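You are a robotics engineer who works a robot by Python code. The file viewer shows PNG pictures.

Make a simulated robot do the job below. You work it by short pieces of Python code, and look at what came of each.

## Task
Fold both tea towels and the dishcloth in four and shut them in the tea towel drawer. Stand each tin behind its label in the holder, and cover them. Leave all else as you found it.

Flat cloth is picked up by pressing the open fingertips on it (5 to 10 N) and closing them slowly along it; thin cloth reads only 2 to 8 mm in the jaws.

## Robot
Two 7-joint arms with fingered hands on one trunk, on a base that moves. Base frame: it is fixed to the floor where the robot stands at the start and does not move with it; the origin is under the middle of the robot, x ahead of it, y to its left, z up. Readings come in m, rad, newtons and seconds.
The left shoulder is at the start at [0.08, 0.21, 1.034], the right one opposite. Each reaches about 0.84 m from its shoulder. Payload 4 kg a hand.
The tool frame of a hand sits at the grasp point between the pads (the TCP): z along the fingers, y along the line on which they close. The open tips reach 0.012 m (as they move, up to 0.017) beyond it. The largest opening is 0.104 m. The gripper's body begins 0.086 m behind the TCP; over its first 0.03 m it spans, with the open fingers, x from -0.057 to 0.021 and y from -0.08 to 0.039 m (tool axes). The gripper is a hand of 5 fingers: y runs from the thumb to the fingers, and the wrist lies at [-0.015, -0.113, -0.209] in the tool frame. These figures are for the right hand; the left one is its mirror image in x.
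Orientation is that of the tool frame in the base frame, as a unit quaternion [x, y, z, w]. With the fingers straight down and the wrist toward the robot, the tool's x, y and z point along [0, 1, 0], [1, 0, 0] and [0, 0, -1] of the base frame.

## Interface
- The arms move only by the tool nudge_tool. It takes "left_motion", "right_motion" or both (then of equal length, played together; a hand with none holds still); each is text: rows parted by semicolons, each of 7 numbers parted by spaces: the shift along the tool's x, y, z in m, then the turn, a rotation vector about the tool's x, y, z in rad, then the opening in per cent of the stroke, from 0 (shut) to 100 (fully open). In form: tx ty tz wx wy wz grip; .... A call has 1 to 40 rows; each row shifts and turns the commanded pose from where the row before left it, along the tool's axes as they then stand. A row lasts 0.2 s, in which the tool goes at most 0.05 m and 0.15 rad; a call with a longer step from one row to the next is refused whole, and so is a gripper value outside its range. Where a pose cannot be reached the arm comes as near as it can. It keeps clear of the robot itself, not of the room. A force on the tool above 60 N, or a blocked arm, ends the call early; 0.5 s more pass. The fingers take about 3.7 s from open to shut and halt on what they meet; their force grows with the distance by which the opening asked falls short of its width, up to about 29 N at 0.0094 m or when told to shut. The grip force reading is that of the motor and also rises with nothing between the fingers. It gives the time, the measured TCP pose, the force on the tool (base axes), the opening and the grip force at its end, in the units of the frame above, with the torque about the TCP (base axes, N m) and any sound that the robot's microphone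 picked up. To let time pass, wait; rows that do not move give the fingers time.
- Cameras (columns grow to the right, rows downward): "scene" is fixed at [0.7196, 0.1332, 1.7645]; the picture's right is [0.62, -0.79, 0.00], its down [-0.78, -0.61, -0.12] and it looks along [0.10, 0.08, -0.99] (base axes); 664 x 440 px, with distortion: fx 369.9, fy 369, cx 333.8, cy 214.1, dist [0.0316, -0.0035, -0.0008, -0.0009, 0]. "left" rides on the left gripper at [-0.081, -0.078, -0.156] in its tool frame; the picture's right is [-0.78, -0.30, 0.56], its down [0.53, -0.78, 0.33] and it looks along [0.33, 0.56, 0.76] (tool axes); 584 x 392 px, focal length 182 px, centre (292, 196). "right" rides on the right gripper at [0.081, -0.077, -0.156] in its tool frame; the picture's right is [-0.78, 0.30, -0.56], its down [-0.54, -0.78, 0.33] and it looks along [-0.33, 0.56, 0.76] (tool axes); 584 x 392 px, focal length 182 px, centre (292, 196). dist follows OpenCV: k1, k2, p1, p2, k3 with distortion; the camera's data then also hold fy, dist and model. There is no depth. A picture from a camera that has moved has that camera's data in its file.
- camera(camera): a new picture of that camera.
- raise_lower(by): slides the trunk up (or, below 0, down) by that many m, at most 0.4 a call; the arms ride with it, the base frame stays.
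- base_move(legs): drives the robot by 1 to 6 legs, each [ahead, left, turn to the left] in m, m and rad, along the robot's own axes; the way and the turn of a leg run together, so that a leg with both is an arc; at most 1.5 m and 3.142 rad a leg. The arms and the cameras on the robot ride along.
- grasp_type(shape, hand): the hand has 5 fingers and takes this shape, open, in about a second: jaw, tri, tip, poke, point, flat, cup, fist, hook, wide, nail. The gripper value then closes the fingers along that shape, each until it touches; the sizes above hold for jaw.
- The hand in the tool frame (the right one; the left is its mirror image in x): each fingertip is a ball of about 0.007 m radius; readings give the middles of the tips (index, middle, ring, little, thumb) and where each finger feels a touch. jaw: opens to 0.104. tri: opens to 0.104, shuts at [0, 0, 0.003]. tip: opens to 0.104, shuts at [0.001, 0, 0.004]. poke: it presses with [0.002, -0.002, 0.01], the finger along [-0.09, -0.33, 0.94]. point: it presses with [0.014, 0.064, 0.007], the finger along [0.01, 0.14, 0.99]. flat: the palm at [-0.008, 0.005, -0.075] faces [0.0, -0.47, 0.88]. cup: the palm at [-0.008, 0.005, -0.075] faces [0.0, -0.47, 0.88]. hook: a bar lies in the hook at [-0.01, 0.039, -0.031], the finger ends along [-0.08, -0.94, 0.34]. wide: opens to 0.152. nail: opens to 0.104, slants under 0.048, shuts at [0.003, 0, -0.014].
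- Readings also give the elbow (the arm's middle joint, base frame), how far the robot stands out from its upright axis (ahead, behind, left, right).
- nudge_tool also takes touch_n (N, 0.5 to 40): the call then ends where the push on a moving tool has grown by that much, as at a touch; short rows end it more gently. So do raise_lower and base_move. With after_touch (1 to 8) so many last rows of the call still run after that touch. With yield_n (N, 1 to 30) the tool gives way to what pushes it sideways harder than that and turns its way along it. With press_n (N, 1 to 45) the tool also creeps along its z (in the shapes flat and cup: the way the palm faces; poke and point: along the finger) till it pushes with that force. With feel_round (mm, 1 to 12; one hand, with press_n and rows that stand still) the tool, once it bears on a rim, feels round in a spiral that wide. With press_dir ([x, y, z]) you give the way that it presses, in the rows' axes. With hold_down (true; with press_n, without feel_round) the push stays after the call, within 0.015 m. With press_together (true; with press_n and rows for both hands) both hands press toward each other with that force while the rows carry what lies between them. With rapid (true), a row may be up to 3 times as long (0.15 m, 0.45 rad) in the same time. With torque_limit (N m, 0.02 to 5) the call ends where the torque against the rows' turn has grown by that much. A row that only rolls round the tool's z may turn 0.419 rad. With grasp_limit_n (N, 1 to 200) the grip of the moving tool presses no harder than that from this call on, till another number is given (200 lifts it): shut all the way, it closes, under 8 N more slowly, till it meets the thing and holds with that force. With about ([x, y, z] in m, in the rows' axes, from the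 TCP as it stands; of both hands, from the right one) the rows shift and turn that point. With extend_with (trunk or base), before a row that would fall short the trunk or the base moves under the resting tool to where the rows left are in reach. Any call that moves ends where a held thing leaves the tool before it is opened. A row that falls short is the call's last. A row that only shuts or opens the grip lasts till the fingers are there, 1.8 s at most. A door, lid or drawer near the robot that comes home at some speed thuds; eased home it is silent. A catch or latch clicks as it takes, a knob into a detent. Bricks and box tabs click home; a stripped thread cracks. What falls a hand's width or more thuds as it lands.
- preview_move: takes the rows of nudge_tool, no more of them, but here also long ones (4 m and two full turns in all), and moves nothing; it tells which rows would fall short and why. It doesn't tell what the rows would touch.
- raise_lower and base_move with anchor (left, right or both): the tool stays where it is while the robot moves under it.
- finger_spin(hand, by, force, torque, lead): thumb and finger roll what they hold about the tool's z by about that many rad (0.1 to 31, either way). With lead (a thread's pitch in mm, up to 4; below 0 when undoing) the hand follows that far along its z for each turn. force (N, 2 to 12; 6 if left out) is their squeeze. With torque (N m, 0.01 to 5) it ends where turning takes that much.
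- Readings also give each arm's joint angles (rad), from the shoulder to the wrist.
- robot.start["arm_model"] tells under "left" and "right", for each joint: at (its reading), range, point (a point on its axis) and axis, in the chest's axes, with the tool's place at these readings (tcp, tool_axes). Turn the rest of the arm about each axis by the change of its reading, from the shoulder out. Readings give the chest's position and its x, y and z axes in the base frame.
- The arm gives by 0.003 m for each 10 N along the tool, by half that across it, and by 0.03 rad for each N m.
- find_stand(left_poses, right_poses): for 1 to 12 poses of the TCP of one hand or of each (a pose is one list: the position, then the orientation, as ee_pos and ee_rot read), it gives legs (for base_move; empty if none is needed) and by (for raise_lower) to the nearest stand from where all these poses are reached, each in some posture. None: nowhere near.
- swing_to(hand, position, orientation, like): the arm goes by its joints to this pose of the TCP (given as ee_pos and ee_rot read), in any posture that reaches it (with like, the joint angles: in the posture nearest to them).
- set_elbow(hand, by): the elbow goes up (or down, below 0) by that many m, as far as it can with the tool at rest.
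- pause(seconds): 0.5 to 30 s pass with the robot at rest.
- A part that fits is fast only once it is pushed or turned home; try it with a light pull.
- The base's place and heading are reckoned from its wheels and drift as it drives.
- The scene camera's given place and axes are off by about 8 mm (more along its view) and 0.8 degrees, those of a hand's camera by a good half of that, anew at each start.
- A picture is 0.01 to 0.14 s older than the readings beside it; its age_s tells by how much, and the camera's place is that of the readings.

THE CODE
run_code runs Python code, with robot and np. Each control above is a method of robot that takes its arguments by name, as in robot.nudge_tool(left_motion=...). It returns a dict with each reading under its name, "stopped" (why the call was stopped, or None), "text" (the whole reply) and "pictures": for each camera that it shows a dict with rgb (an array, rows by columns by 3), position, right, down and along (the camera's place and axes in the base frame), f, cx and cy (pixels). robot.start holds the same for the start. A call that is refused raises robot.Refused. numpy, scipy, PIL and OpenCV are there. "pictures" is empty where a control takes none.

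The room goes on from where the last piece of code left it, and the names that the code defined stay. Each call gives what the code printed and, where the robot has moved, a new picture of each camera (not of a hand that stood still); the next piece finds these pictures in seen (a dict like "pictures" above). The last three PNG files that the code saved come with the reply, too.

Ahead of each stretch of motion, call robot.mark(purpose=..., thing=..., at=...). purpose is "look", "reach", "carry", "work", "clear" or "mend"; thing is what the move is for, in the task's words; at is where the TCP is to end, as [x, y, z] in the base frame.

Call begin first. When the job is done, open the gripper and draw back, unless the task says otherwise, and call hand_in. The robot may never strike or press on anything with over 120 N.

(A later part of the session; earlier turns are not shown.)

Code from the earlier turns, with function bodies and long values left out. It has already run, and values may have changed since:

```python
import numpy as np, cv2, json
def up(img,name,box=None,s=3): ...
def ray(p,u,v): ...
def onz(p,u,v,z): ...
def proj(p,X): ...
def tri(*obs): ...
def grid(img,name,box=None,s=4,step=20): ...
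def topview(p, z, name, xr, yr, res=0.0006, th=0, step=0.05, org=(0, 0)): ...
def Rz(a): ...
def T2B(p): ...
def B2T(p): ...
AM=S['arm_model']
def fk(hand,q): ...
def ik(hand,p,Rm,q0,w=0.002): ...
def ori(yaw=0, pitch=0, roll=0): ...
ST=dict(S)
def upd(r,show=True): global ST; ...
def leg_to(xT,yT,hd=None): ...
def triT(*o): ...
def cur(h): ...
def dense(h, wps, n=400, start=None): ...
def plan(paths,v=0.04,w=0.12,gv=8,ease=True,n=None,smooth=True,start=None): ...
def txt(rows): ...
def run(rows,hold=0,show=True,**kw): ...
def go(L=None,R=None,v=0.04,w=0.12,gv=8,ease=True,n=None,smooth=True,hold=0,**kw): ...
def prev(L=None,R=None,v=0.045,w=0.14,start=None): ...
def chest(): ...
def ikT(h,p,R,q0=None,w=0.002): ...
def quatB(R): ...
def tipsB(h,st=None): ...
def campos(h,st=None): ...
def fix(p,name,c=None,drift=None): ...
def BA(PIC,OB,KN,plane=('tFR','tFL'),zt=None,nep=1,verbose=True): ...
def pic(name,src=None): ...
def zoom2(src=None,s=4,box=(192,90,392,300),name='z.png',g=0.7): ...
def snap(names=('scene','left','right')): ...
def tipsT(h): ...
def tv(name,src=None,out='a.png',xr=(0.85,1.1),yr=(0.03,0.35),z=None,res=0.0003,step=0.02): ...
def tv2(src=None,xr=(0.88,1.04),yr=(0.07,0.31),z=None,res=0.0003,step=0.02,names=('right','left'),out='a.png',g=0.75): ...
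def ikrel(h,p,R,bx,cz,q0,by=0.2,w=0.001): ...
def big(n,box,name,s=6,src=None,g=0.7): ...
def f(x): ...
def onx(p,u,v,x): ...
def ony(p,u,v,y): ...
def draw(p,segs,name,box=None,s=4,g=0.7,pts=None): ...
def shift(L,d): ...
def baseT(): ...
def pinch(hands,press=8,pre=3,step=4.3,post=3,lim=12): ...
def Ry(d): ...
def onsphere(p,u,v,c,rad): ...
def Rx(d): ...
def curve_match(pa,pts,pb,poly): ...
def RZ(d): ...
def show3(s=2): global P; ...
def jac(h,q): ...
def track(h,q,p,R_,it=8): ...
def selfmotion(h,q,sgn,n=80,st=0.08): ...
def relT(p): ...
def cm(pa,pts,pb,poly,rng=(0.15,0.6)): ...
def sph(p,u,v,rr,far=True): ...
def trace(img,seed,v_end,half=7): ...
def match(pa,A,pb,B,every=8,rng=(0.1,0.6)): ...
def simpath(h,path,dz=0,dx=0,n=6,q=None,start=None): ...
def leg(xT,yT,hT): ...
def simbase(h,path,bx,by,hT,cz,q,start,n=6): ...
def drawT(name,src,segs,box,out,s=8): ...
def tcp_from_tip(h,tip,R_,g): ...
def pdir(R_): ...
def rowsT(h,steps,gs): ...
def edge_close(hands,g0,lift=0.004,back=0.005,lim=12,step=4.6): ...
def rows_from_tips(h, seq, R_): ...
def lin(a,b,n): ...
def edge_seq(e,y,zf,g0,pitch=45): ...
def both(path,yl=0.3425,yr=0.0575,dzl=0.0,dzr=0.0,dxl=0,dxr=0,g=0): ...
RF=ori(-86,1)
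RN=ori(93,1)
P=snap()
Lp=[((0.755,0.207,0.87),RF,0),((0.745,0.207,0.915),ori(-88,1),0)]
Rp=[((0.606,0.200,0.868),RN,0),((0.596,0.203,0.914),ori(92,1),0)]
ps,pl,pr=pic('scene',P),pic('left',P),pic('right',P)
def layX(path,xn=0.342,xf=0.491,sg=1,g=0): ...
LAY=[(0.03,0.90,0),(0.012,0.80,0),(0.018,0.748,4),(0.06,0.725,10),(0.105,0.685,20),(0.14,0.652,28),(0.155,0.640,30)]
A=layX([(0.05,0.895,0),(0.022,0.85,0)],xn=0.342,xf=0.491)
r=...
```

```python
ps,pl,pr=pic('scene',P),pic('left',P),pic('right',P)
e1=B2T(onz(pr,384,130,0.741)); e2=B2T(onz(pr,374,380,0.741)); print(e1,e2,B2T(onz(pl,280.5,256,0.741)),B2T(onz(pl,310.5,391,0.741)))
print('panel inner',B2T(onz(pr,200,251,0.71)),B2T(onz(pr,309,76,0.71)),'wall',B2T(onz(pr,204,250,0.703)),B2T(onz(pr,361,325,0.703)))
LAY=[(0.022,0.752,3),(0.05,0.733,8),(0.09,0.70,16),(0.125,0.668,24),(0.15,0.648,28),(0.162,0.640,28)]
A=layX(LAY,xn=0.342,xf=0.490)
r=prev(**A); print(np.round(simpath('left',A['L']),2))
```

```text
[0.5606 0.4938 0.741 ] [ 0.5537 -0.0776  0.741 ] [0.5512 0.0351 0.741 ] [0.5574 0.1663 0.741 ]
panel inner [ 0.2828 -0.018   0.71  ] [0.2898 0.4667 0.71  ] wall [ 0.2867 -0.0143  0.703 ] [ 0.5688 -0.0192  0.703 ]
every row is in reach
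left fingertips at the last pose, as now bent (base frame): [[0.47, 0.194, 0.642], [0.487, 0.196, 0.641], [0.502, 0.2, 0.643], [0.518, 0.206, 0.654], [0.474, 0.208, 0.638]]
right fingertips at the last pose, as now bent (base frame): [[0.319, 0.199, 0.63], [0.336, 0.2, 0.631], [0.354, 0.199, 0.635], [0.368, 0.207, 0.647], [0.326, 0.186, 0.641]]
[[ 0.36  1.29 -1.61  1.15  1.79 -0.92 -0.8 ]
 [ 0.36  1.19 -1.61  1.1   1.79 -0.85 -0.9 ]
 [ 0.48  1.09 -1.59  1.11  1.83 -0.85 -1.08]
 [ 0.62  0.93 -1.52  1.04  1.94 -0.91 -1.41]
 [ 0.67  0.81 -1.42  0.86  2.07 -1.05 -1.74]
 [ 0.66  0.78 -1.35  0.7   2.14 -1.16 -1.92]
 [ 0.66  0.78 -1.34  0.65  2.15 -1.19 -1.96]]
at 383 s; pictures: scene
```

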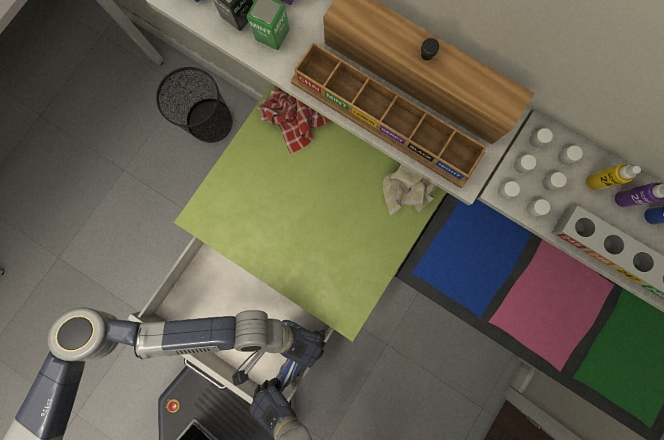

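```python
A=layX(LAY,xn=0.337,xf=0.485)
r=go(**A,v=0.016,w=0.08,touch_n=10)
show3()
```

```text
t 393.1 stopped None
  left T [0.4861 0.1627 0.6388] F [-0.7  0.7  1.7] gap 0.0102 gf 12.6 elb [0.24 0.44 0.9 ] q [ 0.69  0.76 -1.35  0.7   2.12 -1.18 -1.94]
  right T [0.3362 0.1625 0.639 ] F [0.7 0.7 2.1] gap 0.0061 gf 12.3 elb [ 0.26 -0.12  0.94] q [-0.14  0.93 -1.55  1.12  1.03 -1.17 -0.4 ]
  >> ["left joints allow a turn about the tool's z of: [0.698, -0.873]", "right joints allow a turn about the tool's z of: [2.443, -1.047]"]
at 393 s; pictures: scene, right, left, scene.png, left.png, right.png
```

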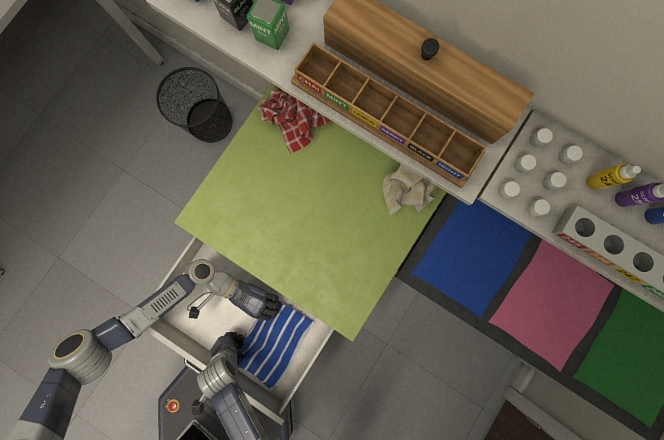

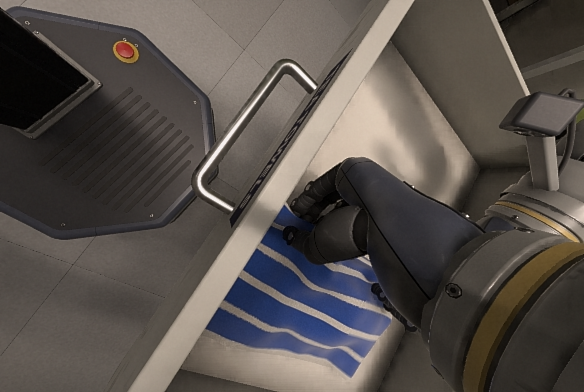

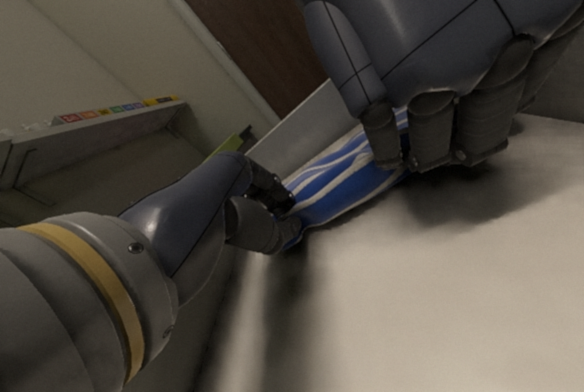

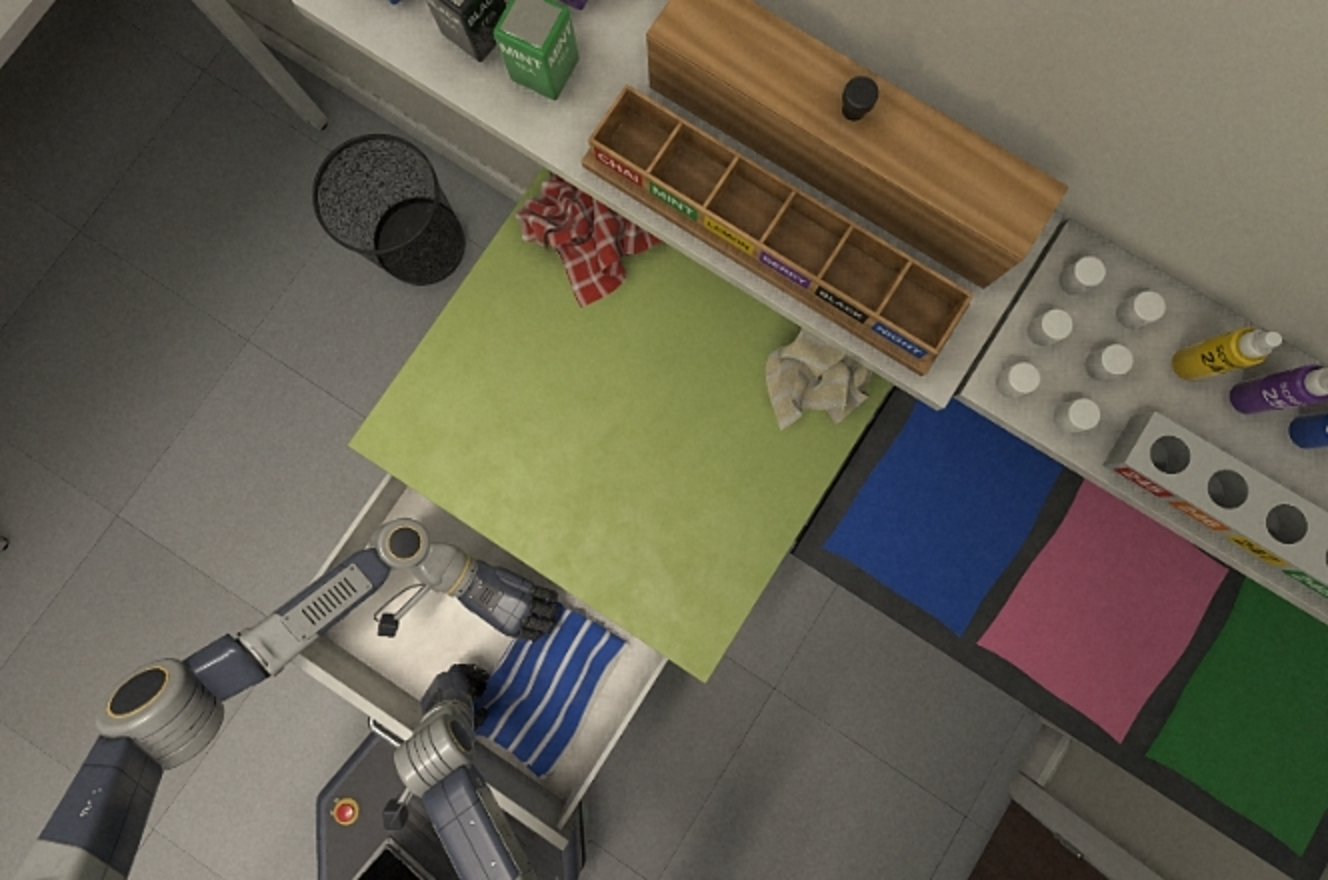

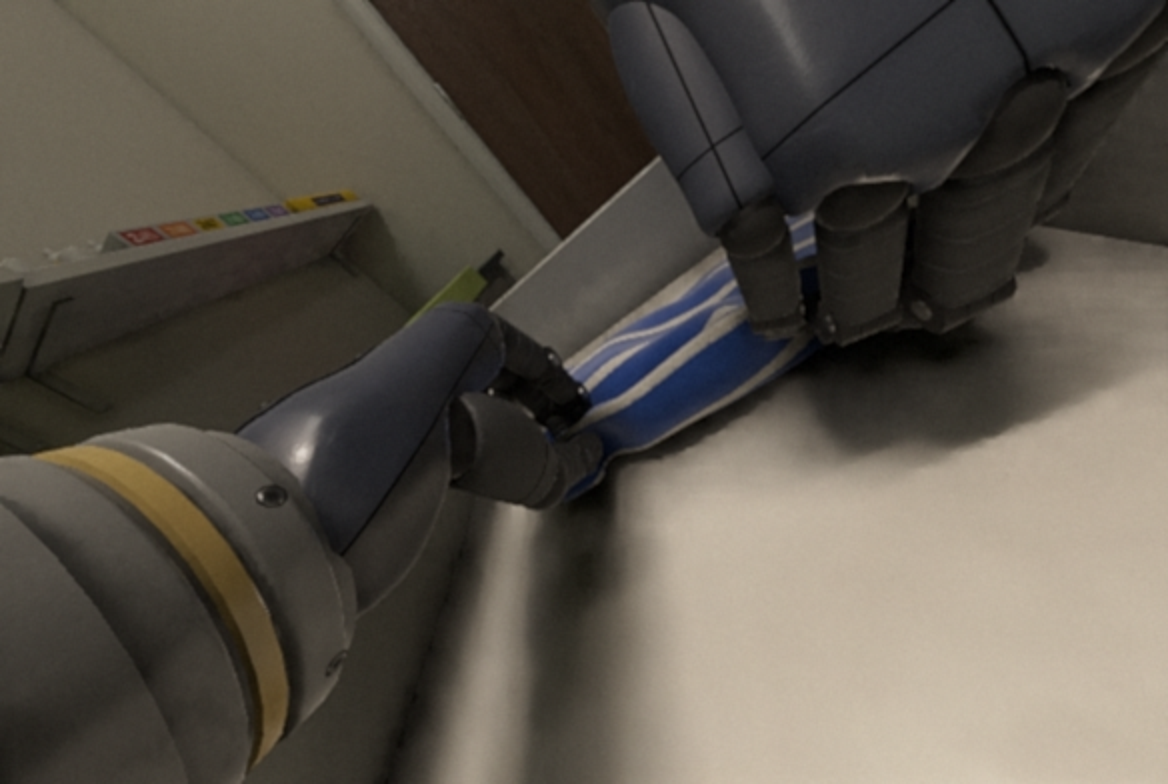

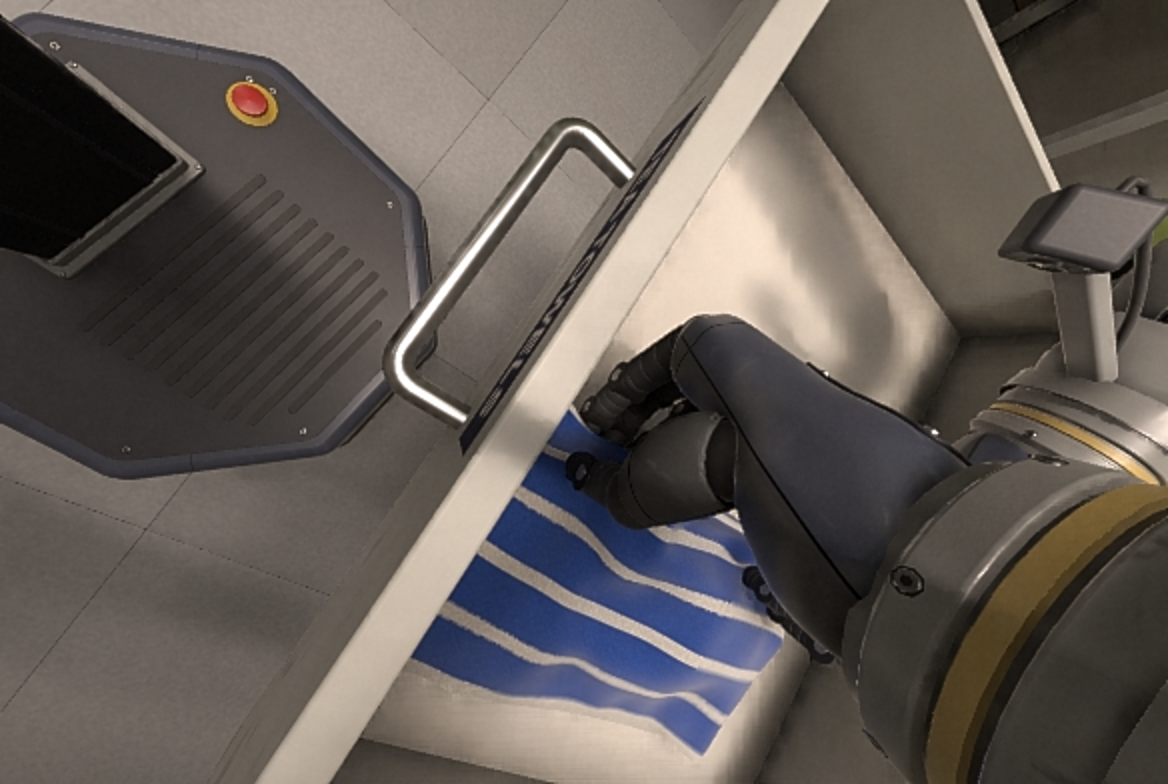

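```python
import inspect
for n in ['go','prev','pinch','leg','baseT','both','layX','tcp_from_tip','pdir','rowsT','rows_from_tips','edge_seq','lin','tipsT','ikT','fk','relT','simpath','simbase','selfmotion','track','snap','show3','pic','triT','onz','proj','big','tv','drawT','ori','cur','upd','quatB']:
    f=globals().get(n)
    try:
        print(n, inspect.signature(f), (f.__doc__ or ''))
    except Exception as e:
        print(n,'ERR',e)
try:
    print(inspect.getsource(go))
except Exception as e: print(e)
P=show3()
print(cur('left'),cur('right'))
```

```text
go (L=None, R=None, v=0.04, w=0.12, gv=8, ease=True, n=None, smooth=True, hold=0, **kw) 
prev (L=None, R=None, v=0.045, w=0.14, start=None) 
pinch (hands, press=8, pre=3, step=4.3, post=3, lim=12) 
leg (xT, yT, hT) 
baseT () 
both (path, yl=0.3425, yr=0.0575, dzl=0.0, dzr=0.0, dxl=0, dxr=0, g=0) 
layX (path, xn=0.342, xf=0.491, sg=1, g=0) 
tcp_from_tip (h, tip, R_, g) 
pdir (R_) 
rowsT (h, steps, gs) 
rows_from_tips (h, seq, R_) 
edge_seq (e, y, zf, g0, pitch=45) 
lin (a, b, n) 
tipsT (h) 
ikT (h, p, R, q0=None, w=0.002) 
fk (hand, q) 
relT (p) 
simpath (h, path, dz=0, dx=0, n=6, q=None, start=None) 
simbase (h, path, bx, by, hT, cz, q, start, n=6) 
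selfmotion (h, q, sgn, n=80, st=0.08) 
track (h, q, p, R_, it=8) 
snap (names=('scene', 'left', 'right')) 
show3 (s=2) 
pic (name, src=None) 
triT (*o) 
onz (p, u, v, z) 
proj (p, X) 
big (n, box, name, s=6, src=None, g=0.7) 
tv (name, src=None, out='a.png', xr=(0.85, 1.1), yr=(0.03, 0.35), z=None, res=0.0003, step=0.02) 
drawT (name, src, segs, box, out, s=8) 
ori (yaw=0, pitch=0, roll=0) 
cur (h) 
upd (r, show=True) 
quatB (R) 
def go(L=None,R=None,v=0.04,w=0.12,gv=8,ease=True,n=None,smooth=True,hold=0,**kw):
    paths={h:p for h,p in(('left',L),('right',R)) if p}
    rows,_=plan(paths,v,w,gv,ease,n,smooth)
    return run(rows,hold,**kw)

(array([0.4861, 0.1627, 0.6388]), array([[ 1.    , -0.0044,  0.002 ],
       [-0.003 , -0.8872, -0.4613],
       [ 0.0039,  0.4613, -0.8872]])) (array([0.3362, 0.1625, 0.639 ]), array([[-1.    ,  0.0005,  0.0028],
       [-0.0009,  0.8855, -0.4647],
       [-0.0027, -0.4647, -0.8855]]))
at 393 s; pictures: scene.png, left.png, right.png
```

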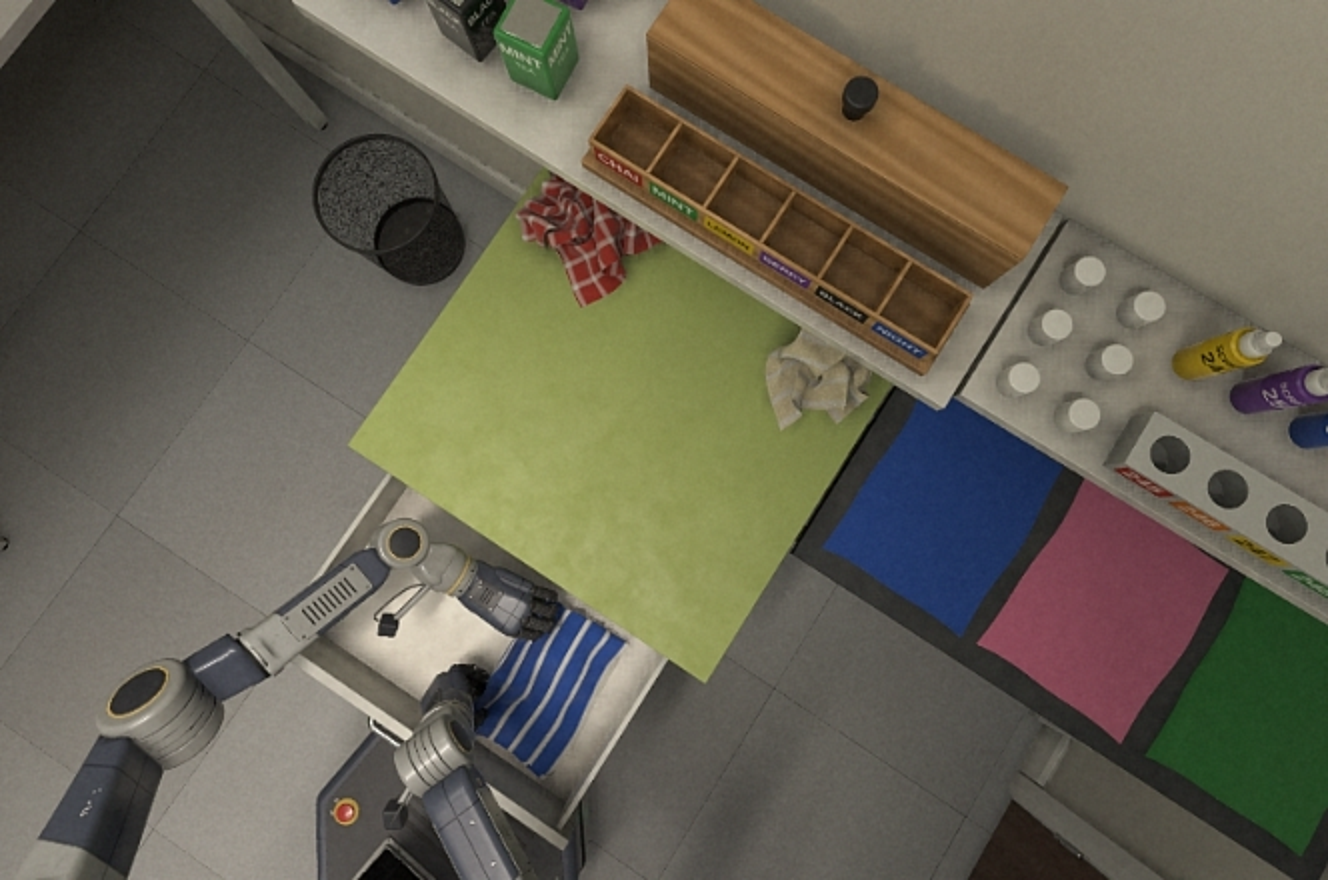

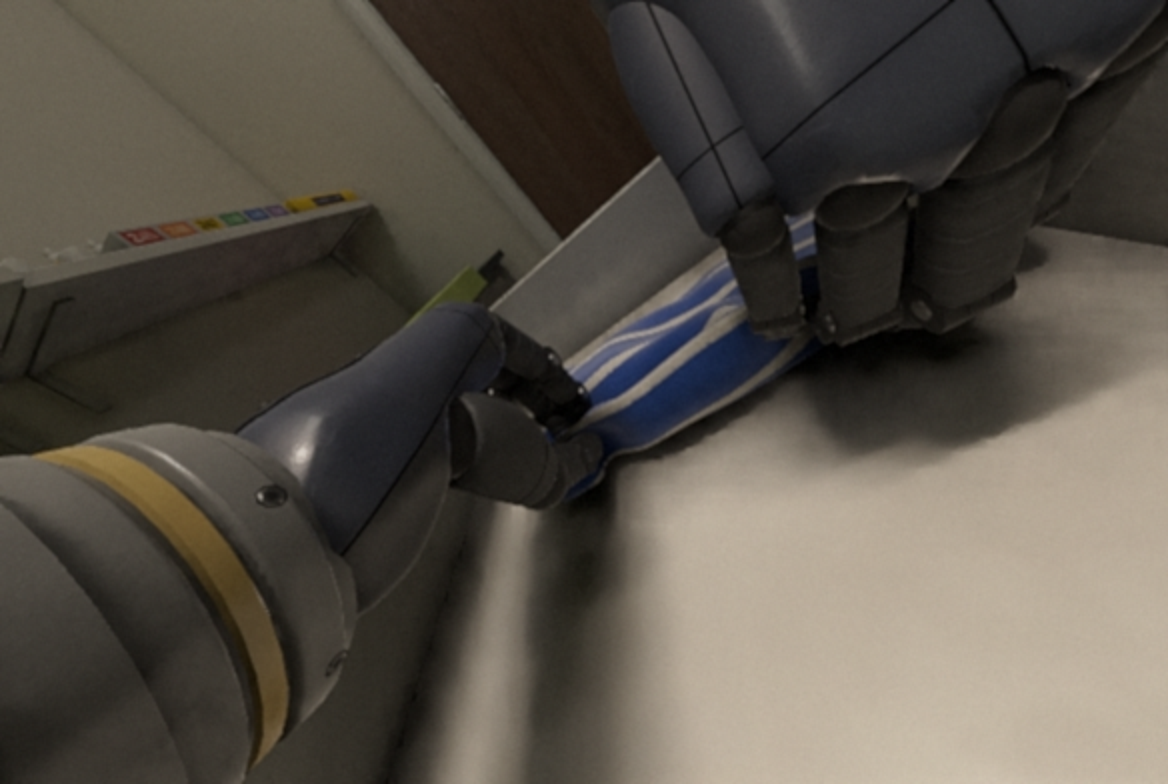

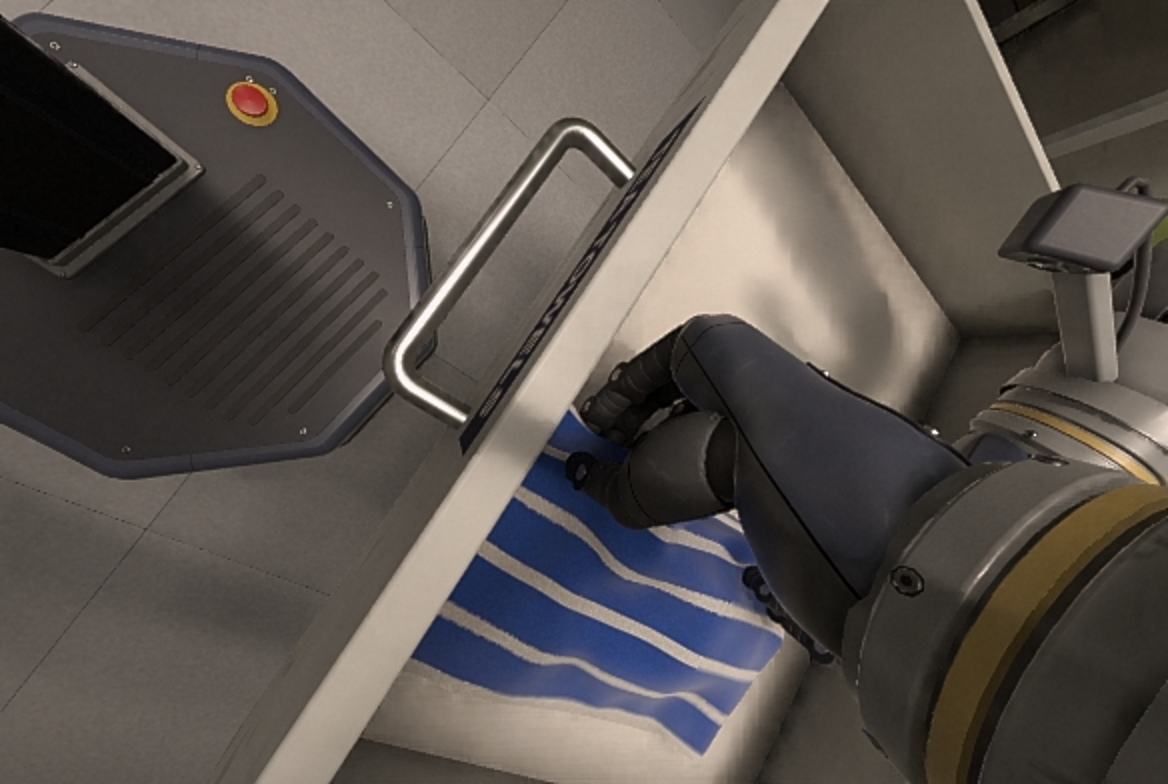

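```python
print(tipsT('left'),tipsT('right'))
print(ST['left_joint angles'],ST['right_joint angles'],ST['chest position'],baseT())
print([ (h,np.round(AM[h]['range'],2).tolist()) for h in ('left','right')])
```

```text
[[0.4804 0.152  0.6414]
 [0.4975 0.1524 0.6407]
 [0.5129 0.1557 0.6426]
 [0.528  0.1598 0.6548]
 [0.4851 0.1655 0.637 ]] [[0.3305 0.1696 0.6309]
 [0.3471 0.1682 0.6319]
 [0.3637 0.1683 0.635 ]
 [0.3788 0.174  0.6458]
 [0.335  0.1561 0.641 ]]
[0.689, 0.761, -1.354, 0.698, 2.117, -1.175, -1.937] [-0.145, 0.93, -1.546, 1.119, 1.033, -1.173, -0.4] [-0.0422, 0.1149, 1.1198] (array([-0.0316,  0.1155]), np.float64(-7.93037231460127))
[('left', [[-1.87, 1.87], [-1.15, 2.16], [-2.57, 2.57], [0.03, 2.57], [-2.86, 2.86], [-2.01, 2.01], [-3.0, 3.0]]), ('right', [[-1.87, 1.87], [-1.15, 2.16], [-2.57, 2.57], [0.03, 2.57], [-2.86, 2.86], [-2.01, 2.01], [-3.0, 3.0]])]
at 393 s; pictures: none, as the robot has not moved
```

```python
robot.mark(purpose='clear',thing='blue tea towel',at=T2B([0.48,0.25,0.82]).tolist())
r=go(L=[((0.486,0.166,0.642),ori(-90,28),26)],R=[((0.336,0.166,0.642),ori(90,-28),26)],gv=5,ease=False,hold=1)
r=go(L=[((0.486,0.186,0.662),ori(-90,28),26),((0.484,0.215,0.72),ori(-88,24),26),((0.48,0.25,0.82),ori(-70,15),26)],
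     R=[((0.336,0.186,0.662),ori(90,-28),26),((0.338,0.20,0.72),ori(88,-24),26),((0.37,0.15,0.82),ori(70,-10),26)],v=0.03)
show3()
```

```text
t 394.8 stopped None
  left T [0.4859 0.1647 0.6415] F [-0.4  1.6 -0.7] gap 0.0264 gf 0.0 elb [0.24 0.44 0.9 ] q [ 0.69  0.76 -1.35  0.69  2.12 -1.19 -1.94]
  right T [0.3366 0.1656 0.6417] F [-0.4 -0.7  1. ] gap 0.0282 gf 0.1 elb [ 0.26 -0.12  0.94] q [-0.16  0.94 -1.54  1.1   1.05 -1.18 -0.4 ]
  >> ["left joints allow a turn about the tool's z of: [0.698, -0.873]", "right joints allow a turn about the tool's z of: [2.443, -0.873]"]
t 397.1 stopped None
  left T [0.4805 0.2504 0.8209] F [-0.3  0.9 -0.8] gap 0.0264 gf 0.1 elb [0.18 0.56 0.98] q [ 1.23  1.11 -1.57  1.57  1.82 -0.96 -0.98]
  right T [0.3685 0.1501 0.8203] F [-0.5  2.6  0. ] gap 0.0283 gf 0.1 elb [ 0.26 -0.2   0.97] q [ 0.18  1.07 -1.34  1.61  1.08 -1.32 -0.05]
  >> ["left joints allow a turn about the tool's z of: [2.443, -3.316]", "right joints allow a turn about the tool's z of: [3.316, -2.094]"]
at 397 s; pictures: scene, right, left, scene.png, left.png, right.png
```

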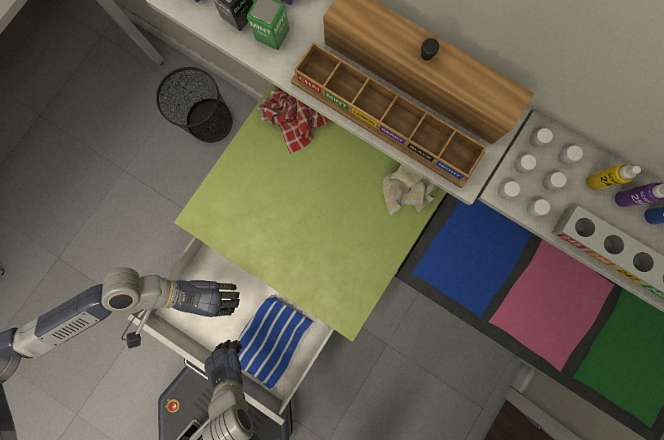

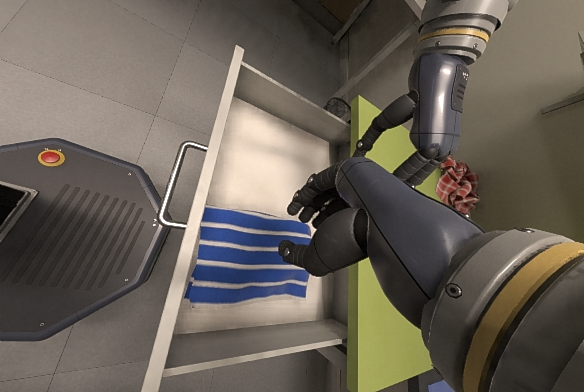

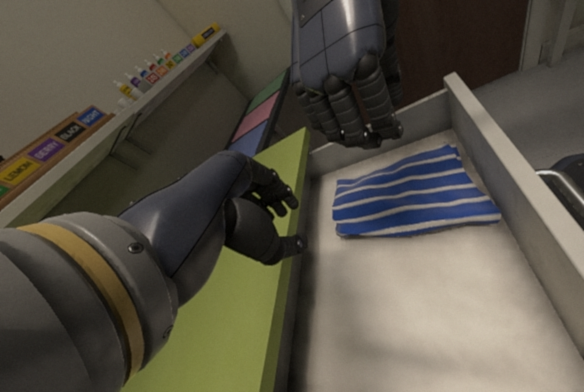

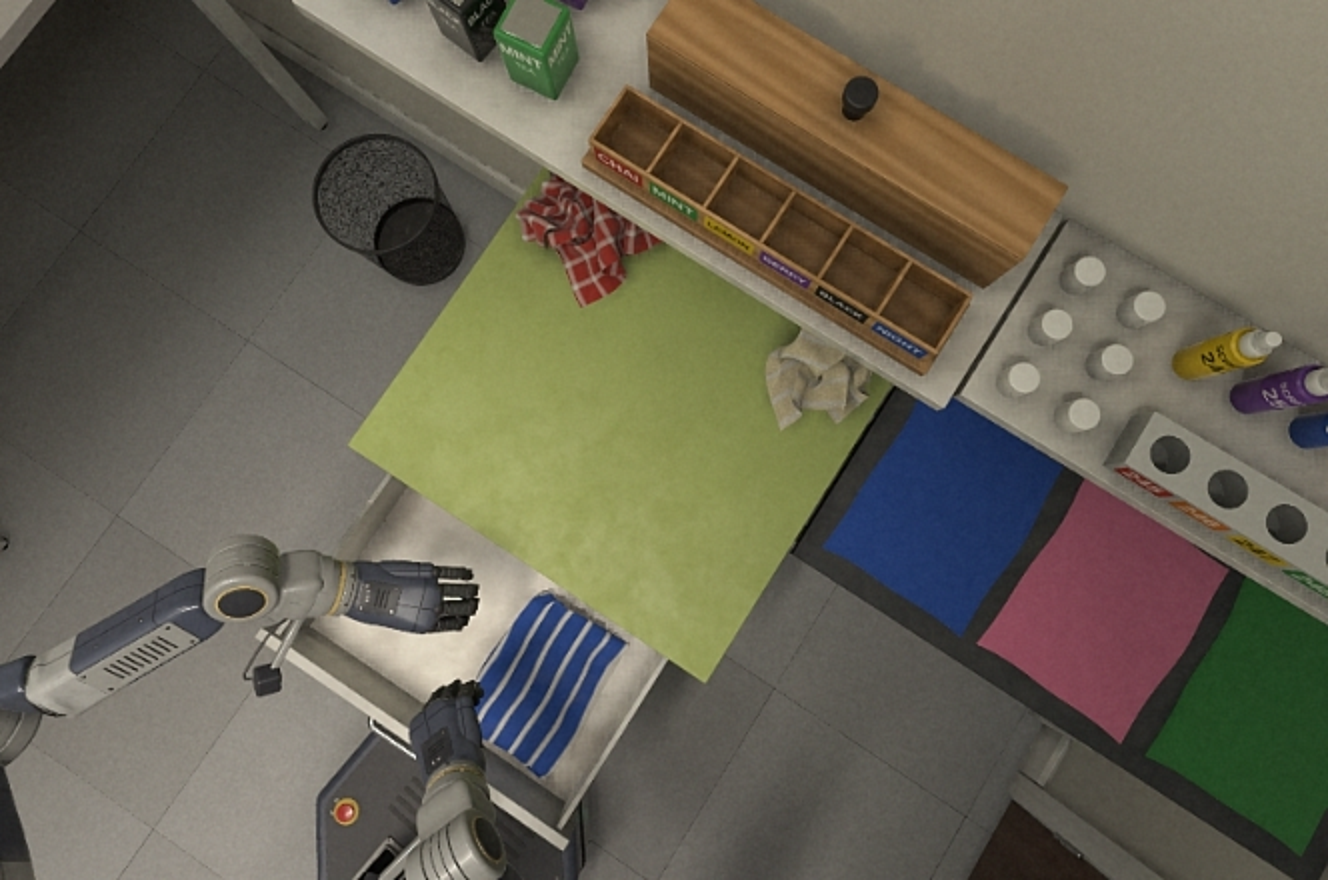

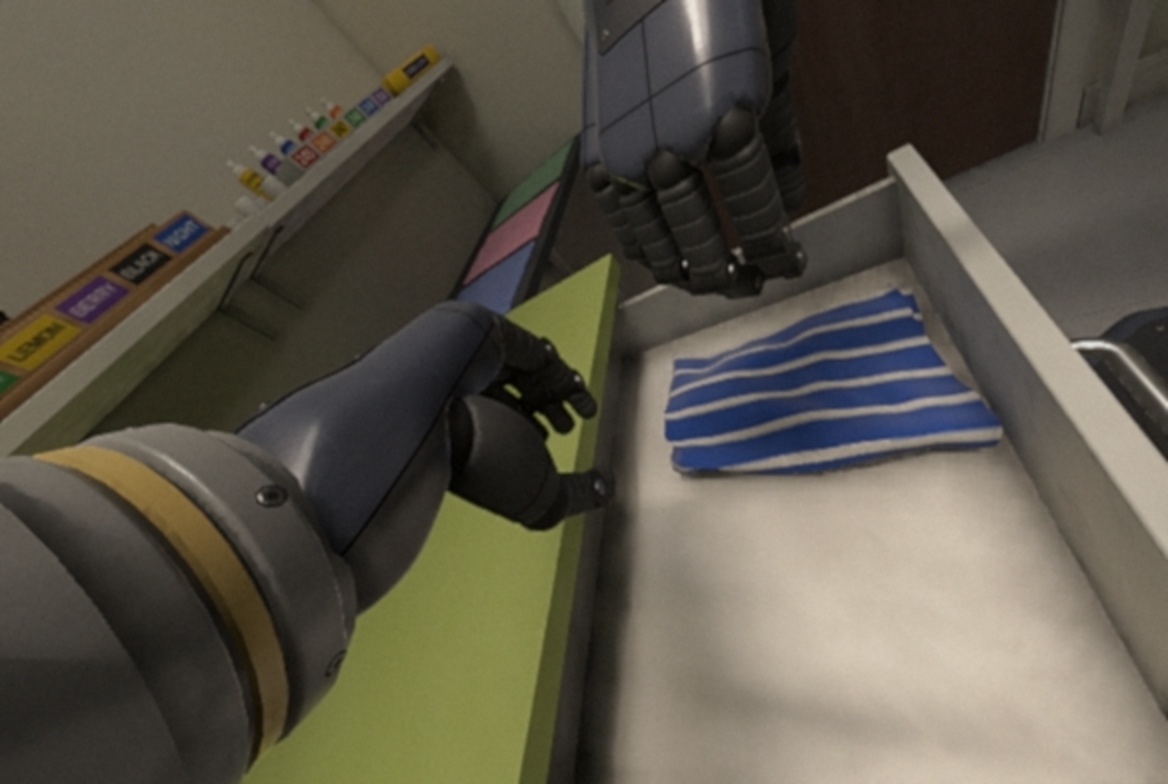

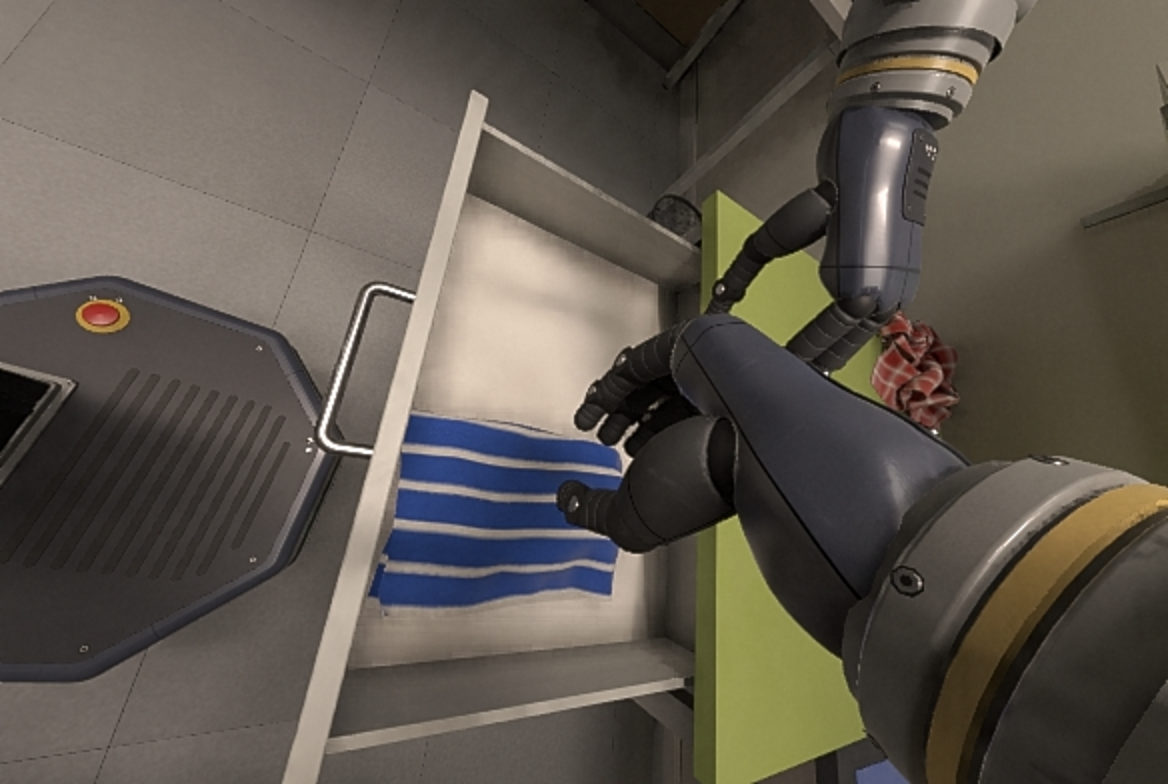

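```python
big('scene',(245,75,345,165),'/tmp/a.png',s=10,src=P)
big('right',(425,145,495,225),'/tmp/b.png',s=10,src=P)
tv('scene',P,'/tmp/c.png',xr=(0.85,1.16),yr=(0.25,0.55),z=0.745,res=0.0004)
```

```text
at 397 s; pictures: a.png, b.png, c.png
```

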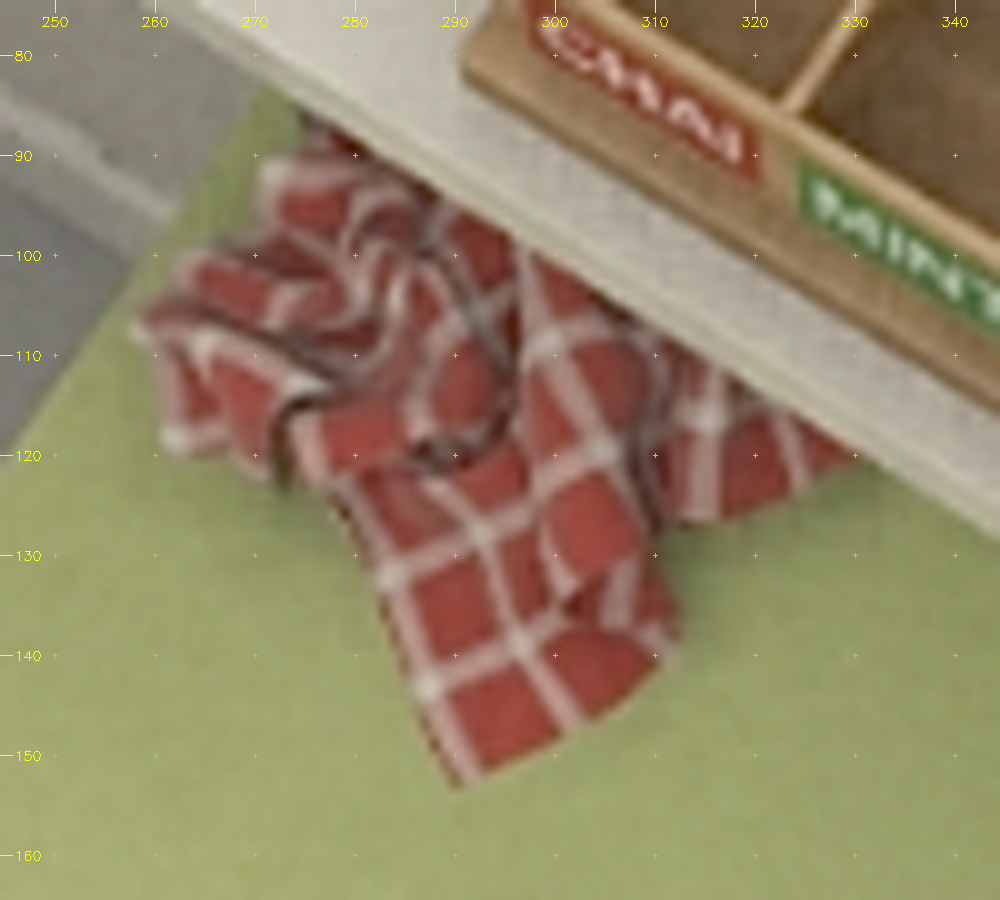

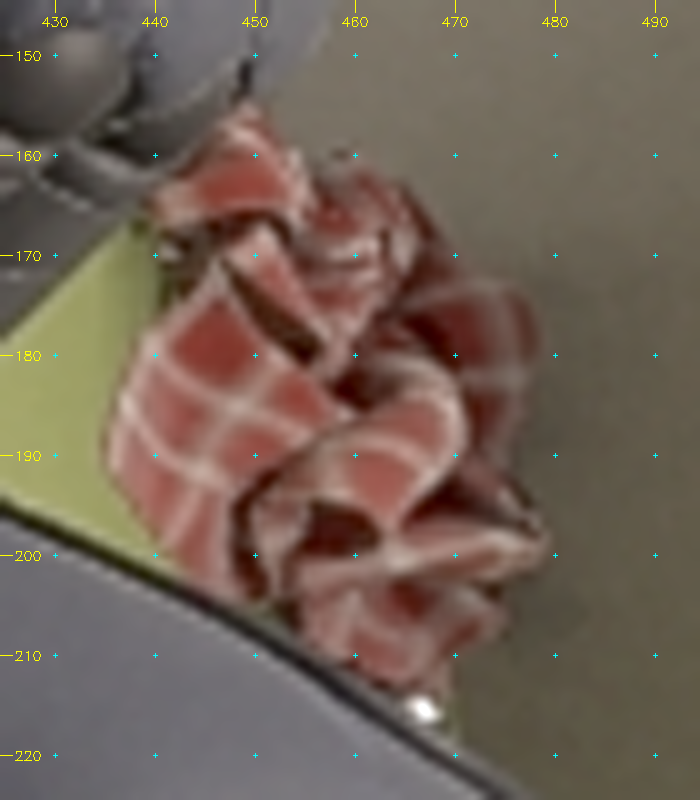

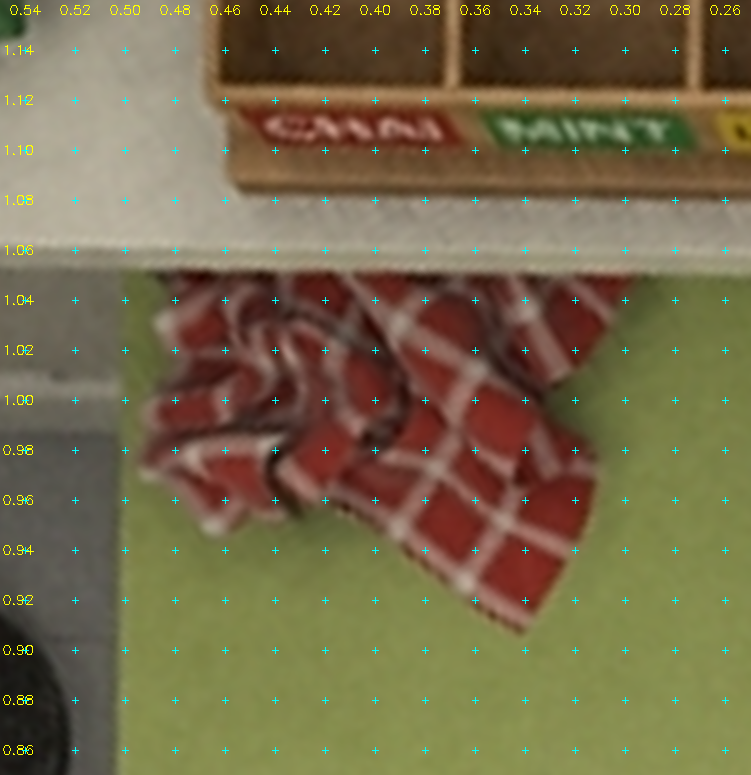

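```python
import linecache
print(go.__code__.co_filename, layX.__code__.co_filename, edge_seq.__code__.co_filename)
ks=[k for k in linecache.cache.keys() if k[:5]==go.__code__.co_filename[:5]]
print(len(ks),ks[:3],ks[-3:])
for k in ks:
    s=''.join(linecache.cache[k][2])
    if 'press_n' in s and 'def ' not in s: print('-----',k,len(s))
```

```text
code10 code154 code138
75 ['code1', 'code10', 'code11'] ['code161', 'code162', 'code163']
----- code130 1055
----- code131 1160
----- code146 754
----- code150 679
at 397 s; pictures: none, as the robot has not moved
```

```python
ks2=sorted([k for k in ks if k[4:].isdigit()],key=lambda k:int(k[4:]))
print({k:v for k,v in ST.items() if 'stands' in k or 'trunk' in k})
pr,ps=pic('right',P),pic('scene',P)
X,e=triT((pr,102/2,314/2),(ps,345/2,810/2));print('estop',X,e)
zb=X[2]-0.02
for uv in [(75/2,380/2),(335/2,430/2),(290/2,570/2),(265/2,330/2),(10/2,445/2)]:
    print(uv,B2T(onz(pr,*uv,zb)))
qL=np.array(ST['left_joint angles']);qR=np.array(ST['right_joint angles'])
for bx,by,hT,cz in [(0.10,0.38,0,1.114),(0.11,0.38,0,1.07),(0.10,0.40,5,1.07)]:
    Rb=RZ(hT);c=np.array([bx-0.01,by,cz])
    for h,p,R_,q0 in [('right',(0.92,0.34,0.757),ori(10,30),qR),('left',(0.95,0.455,0.76),ori(-10,32),qL)]:
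        q,e=ik(h,Rb.T@(np.array(p)-c),Rb.T@R_,[0.7,0.7,-1.3,0.8,0,-1.0,0.8] if h=='right' else [0.7,0.7,-1.3,0.8,0,-1.0,0.8],0.002)
        print(bx,by,hT,cz,h,np.round(q,2),e)
```

```text
{'trunk travel left (down, up)': [-0.495, 0.345], 'stands out': [0.56, 0.27, 0.54, 0.34]}
estop [-0.0794  0.3045  0.2686] [0.0008, 0.0008]
(37.5, 190.0) [-0.0846  0.2149  0.2486]
(167.5, 215.0) [0.2099 0.1986 0.2486]
(145.0, 285.0) [ 0.2039 -0.0165  0.2486]
(132.5, 165.0) [0.0795 0.3406 0.2486]
(5.0, 222.5) [-0.1087  0.1256  0.2486]
0.1 0.38 0 1.114 right [-0.19  1.17 -1.17  0.05 -0.15 -0.07  1.33] 0.014484649817053729
0.1 0.38 0 1.114 left [-0.13  1.16 -0.64  0.05  0.05  0.01  0.58] 0.033403199224331624
0.11 0.38 0 1.07 right [-0.09  1.18 -1.13  0.28  0.22 -0.22  0.88] 0.00010037676413146707
0.11 0.38 0 1.07 left [-0.12  1.23 -0.9   0.05  0.92 -0.05 -0.03] 0.008981386972936576
0.1 0.4 5 1.07 right [ 0.13  1.14 -1.15  0.45  0.23 -0.26  0.84] 6.015479125353615e-05
0.1 0.4 5 1.07 left [-0.24  1.24 -1.1   0.05  0.41 -0.06  0.68] 0.03929542341140412
at 397 s; pictures: none, as the robot has not moved
```

```python
bx,by,hT,cz=0.125,0.385,0,1.114
Rb=RZ(hT);c=np.array([bx-0.01,by,1.06])
for h,p,R_ in [('right',(0.92,0.34,0.757),ori(18,30)),('left',(0.95,0.455,0.76),ori(-15,32))]:
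    q,e=ik(h,Rb.T@(np.array(p)-c),Rb.T@R_,[0.7,0.7,-1.3,0.8,0,-1.0,0.8],0.002); print(h,np.round(q,2),e)
robot.mark(purpose='reach',thing='red tea towel',at=T2B([0.87,0.33,0.80]).tolist())
r=upd(robot.base_move(legs=[leg(bx,by,hT)])); print(baseT())
Lp=[((0.70,0.56,0.87),ori(-35,10),15),((0.84,0.50,0.865),ori(-15,30),0)]
Rp=[((0.64,0.36,0.87),ori(45,5),15),((0.83,0.31,0.865),ori(15,30),0)]
r=prev(L=Lp,R=Rp)
print(np.round(simpath('left',Lp),2),np.round(simpath('right',Rp),2))
```

```text
right [ 0.08  1.19 -1.36  0.47  0.76 -0.18  0.48] 0.0002011538821993577
left [-0.05  1.18 -0.76  0.2   1.17 -0.14 -0.47] 0.000839942424981917
t 399.6 stopped None
  left T [0.6171 0.5841 0.8199] F [-1.   1.6  0.6] gap 0.0264 gf 0.2 elb [0.28 0.85 0.98] q [ 1.23  1.1  -1.57  1.57  1.82 -0.96 -0.98]
  right T [0.5194 0.47   0.8205] F [-0.7  1.5  0.8] gap 0.0283 gf 0.0 elb [0.46 0.11 0.97] q [ 0.18  1.07 -1.34  1.61  1.08 -1.32 -0.05]
(array([0.1242, 0.3842]), np.float64(-0.48192097790056704))
every row is in reach
left fingertips at the last pose, as now bent (base frame): [[0.81, 0.562, 0.872], [0.813, 0.579, 0.872], [0.815, 0.595, 0.876], [0.813, 0.611, 0.887], [0.775, 0.574, 0.852]]
right fingertips at the last pose, as now bent (base frame): [[0.816, 0.394, 0.872], [0.821, 0.378, 0.873], [0.826, 0.362, 0.875], [0.826, 0.347, 0.887], [0.782, 0.375, 0.852]]
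[[ 1.23  1.1  -1.56  1.56  1.82 -0.96 -0.99]
 [ 0.98  1.38 -1.61  1.59  1.36 -0.72  0.02]
 [ 0.59  1.08 -1.38  1.26  0.37 -0.54  0.75]] [[ 0.17  1.07 -1.34  1.6   1.08 -1.32 -0.05]
 [ 0.55  1.01 -1.22  1.7   0.91 -1.2   0.15]
 [ 0.4   0.88 -1.04  1.28  0.24 -0.67  0.54]]
at 400 s; pictures: scene, right, left
```

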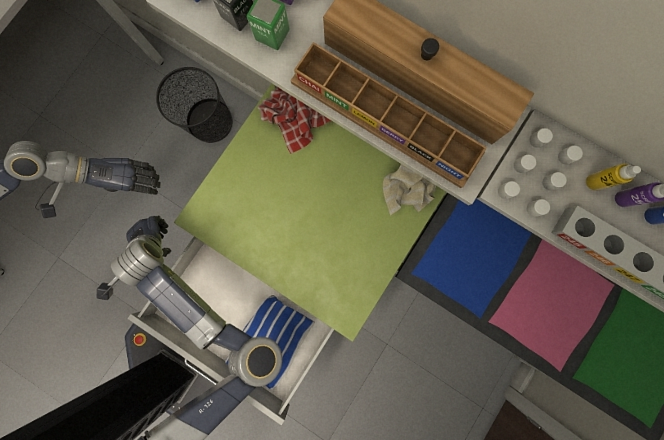

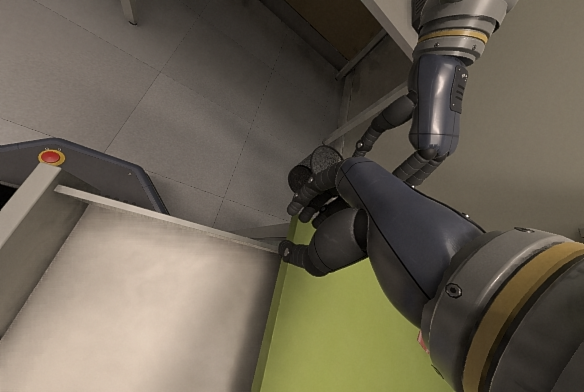

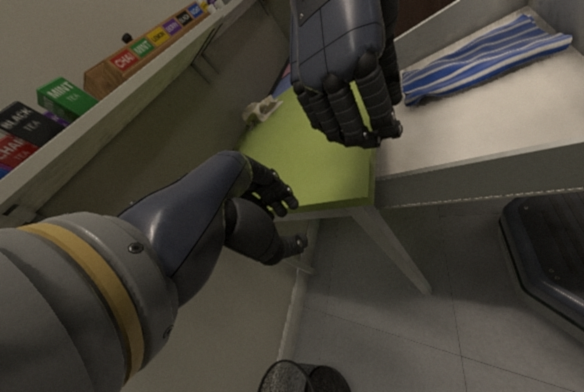

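```python
r=go(L=Lp,R=Rp,v=0.04)
r=upd(robot.raise_lower(by=-0.055))
P=snap()
big('left',(180,60,420,300),'/tmp/a.png',s=4,src=P)
big('right',(150,60,390,300),'/tmp/b.png',s=4,src=P)
```

```text
t 402.7 stopped None
  left T [0.8398 0.4986 0.8655] F [-0.2  3.2  0.1] gap 0.0 gf 2.6 elb [0.41 0.75 0.97] q [ 0.59  1.06 -1.35  1.27  0.38 -0.56  0.7 ]
  right T [0.8296 0.3095 0.8647] F [0.1 1.6 0.5] gap 0.0 gf 3.0 elb [0.4  0.07 0.92] q [ 0.4   0.87 -1.03  1.29  0.24 -0.68  0.52]
  >> ["left joints allow a turn about the tool's z of: [0.349, -2.443]", "right joints allow a turn about the tool's z of: [2.269, -0.349]"]
t 404.0 stopped None
  left T [0.8403 0.499  0.8112] F [0.6 3.  0. ] gap 0.0 gf 2.6 elb [0.41 0.75 0.92] q [ 0.59  1.07 -1.36  1.27  0.38 -0.55  0.72]
  right T [0.8297 0.3091 0.8112] F [1.1 2.  0.2] gap 0.0 gf 3.1 elb [0.4  0.07 0.86] q [ 0.4   0.87 -1.03  1.29  0.25 -0.68  0.52]
at 405 s; pictures: scene, right, left, a.png, b.png
```

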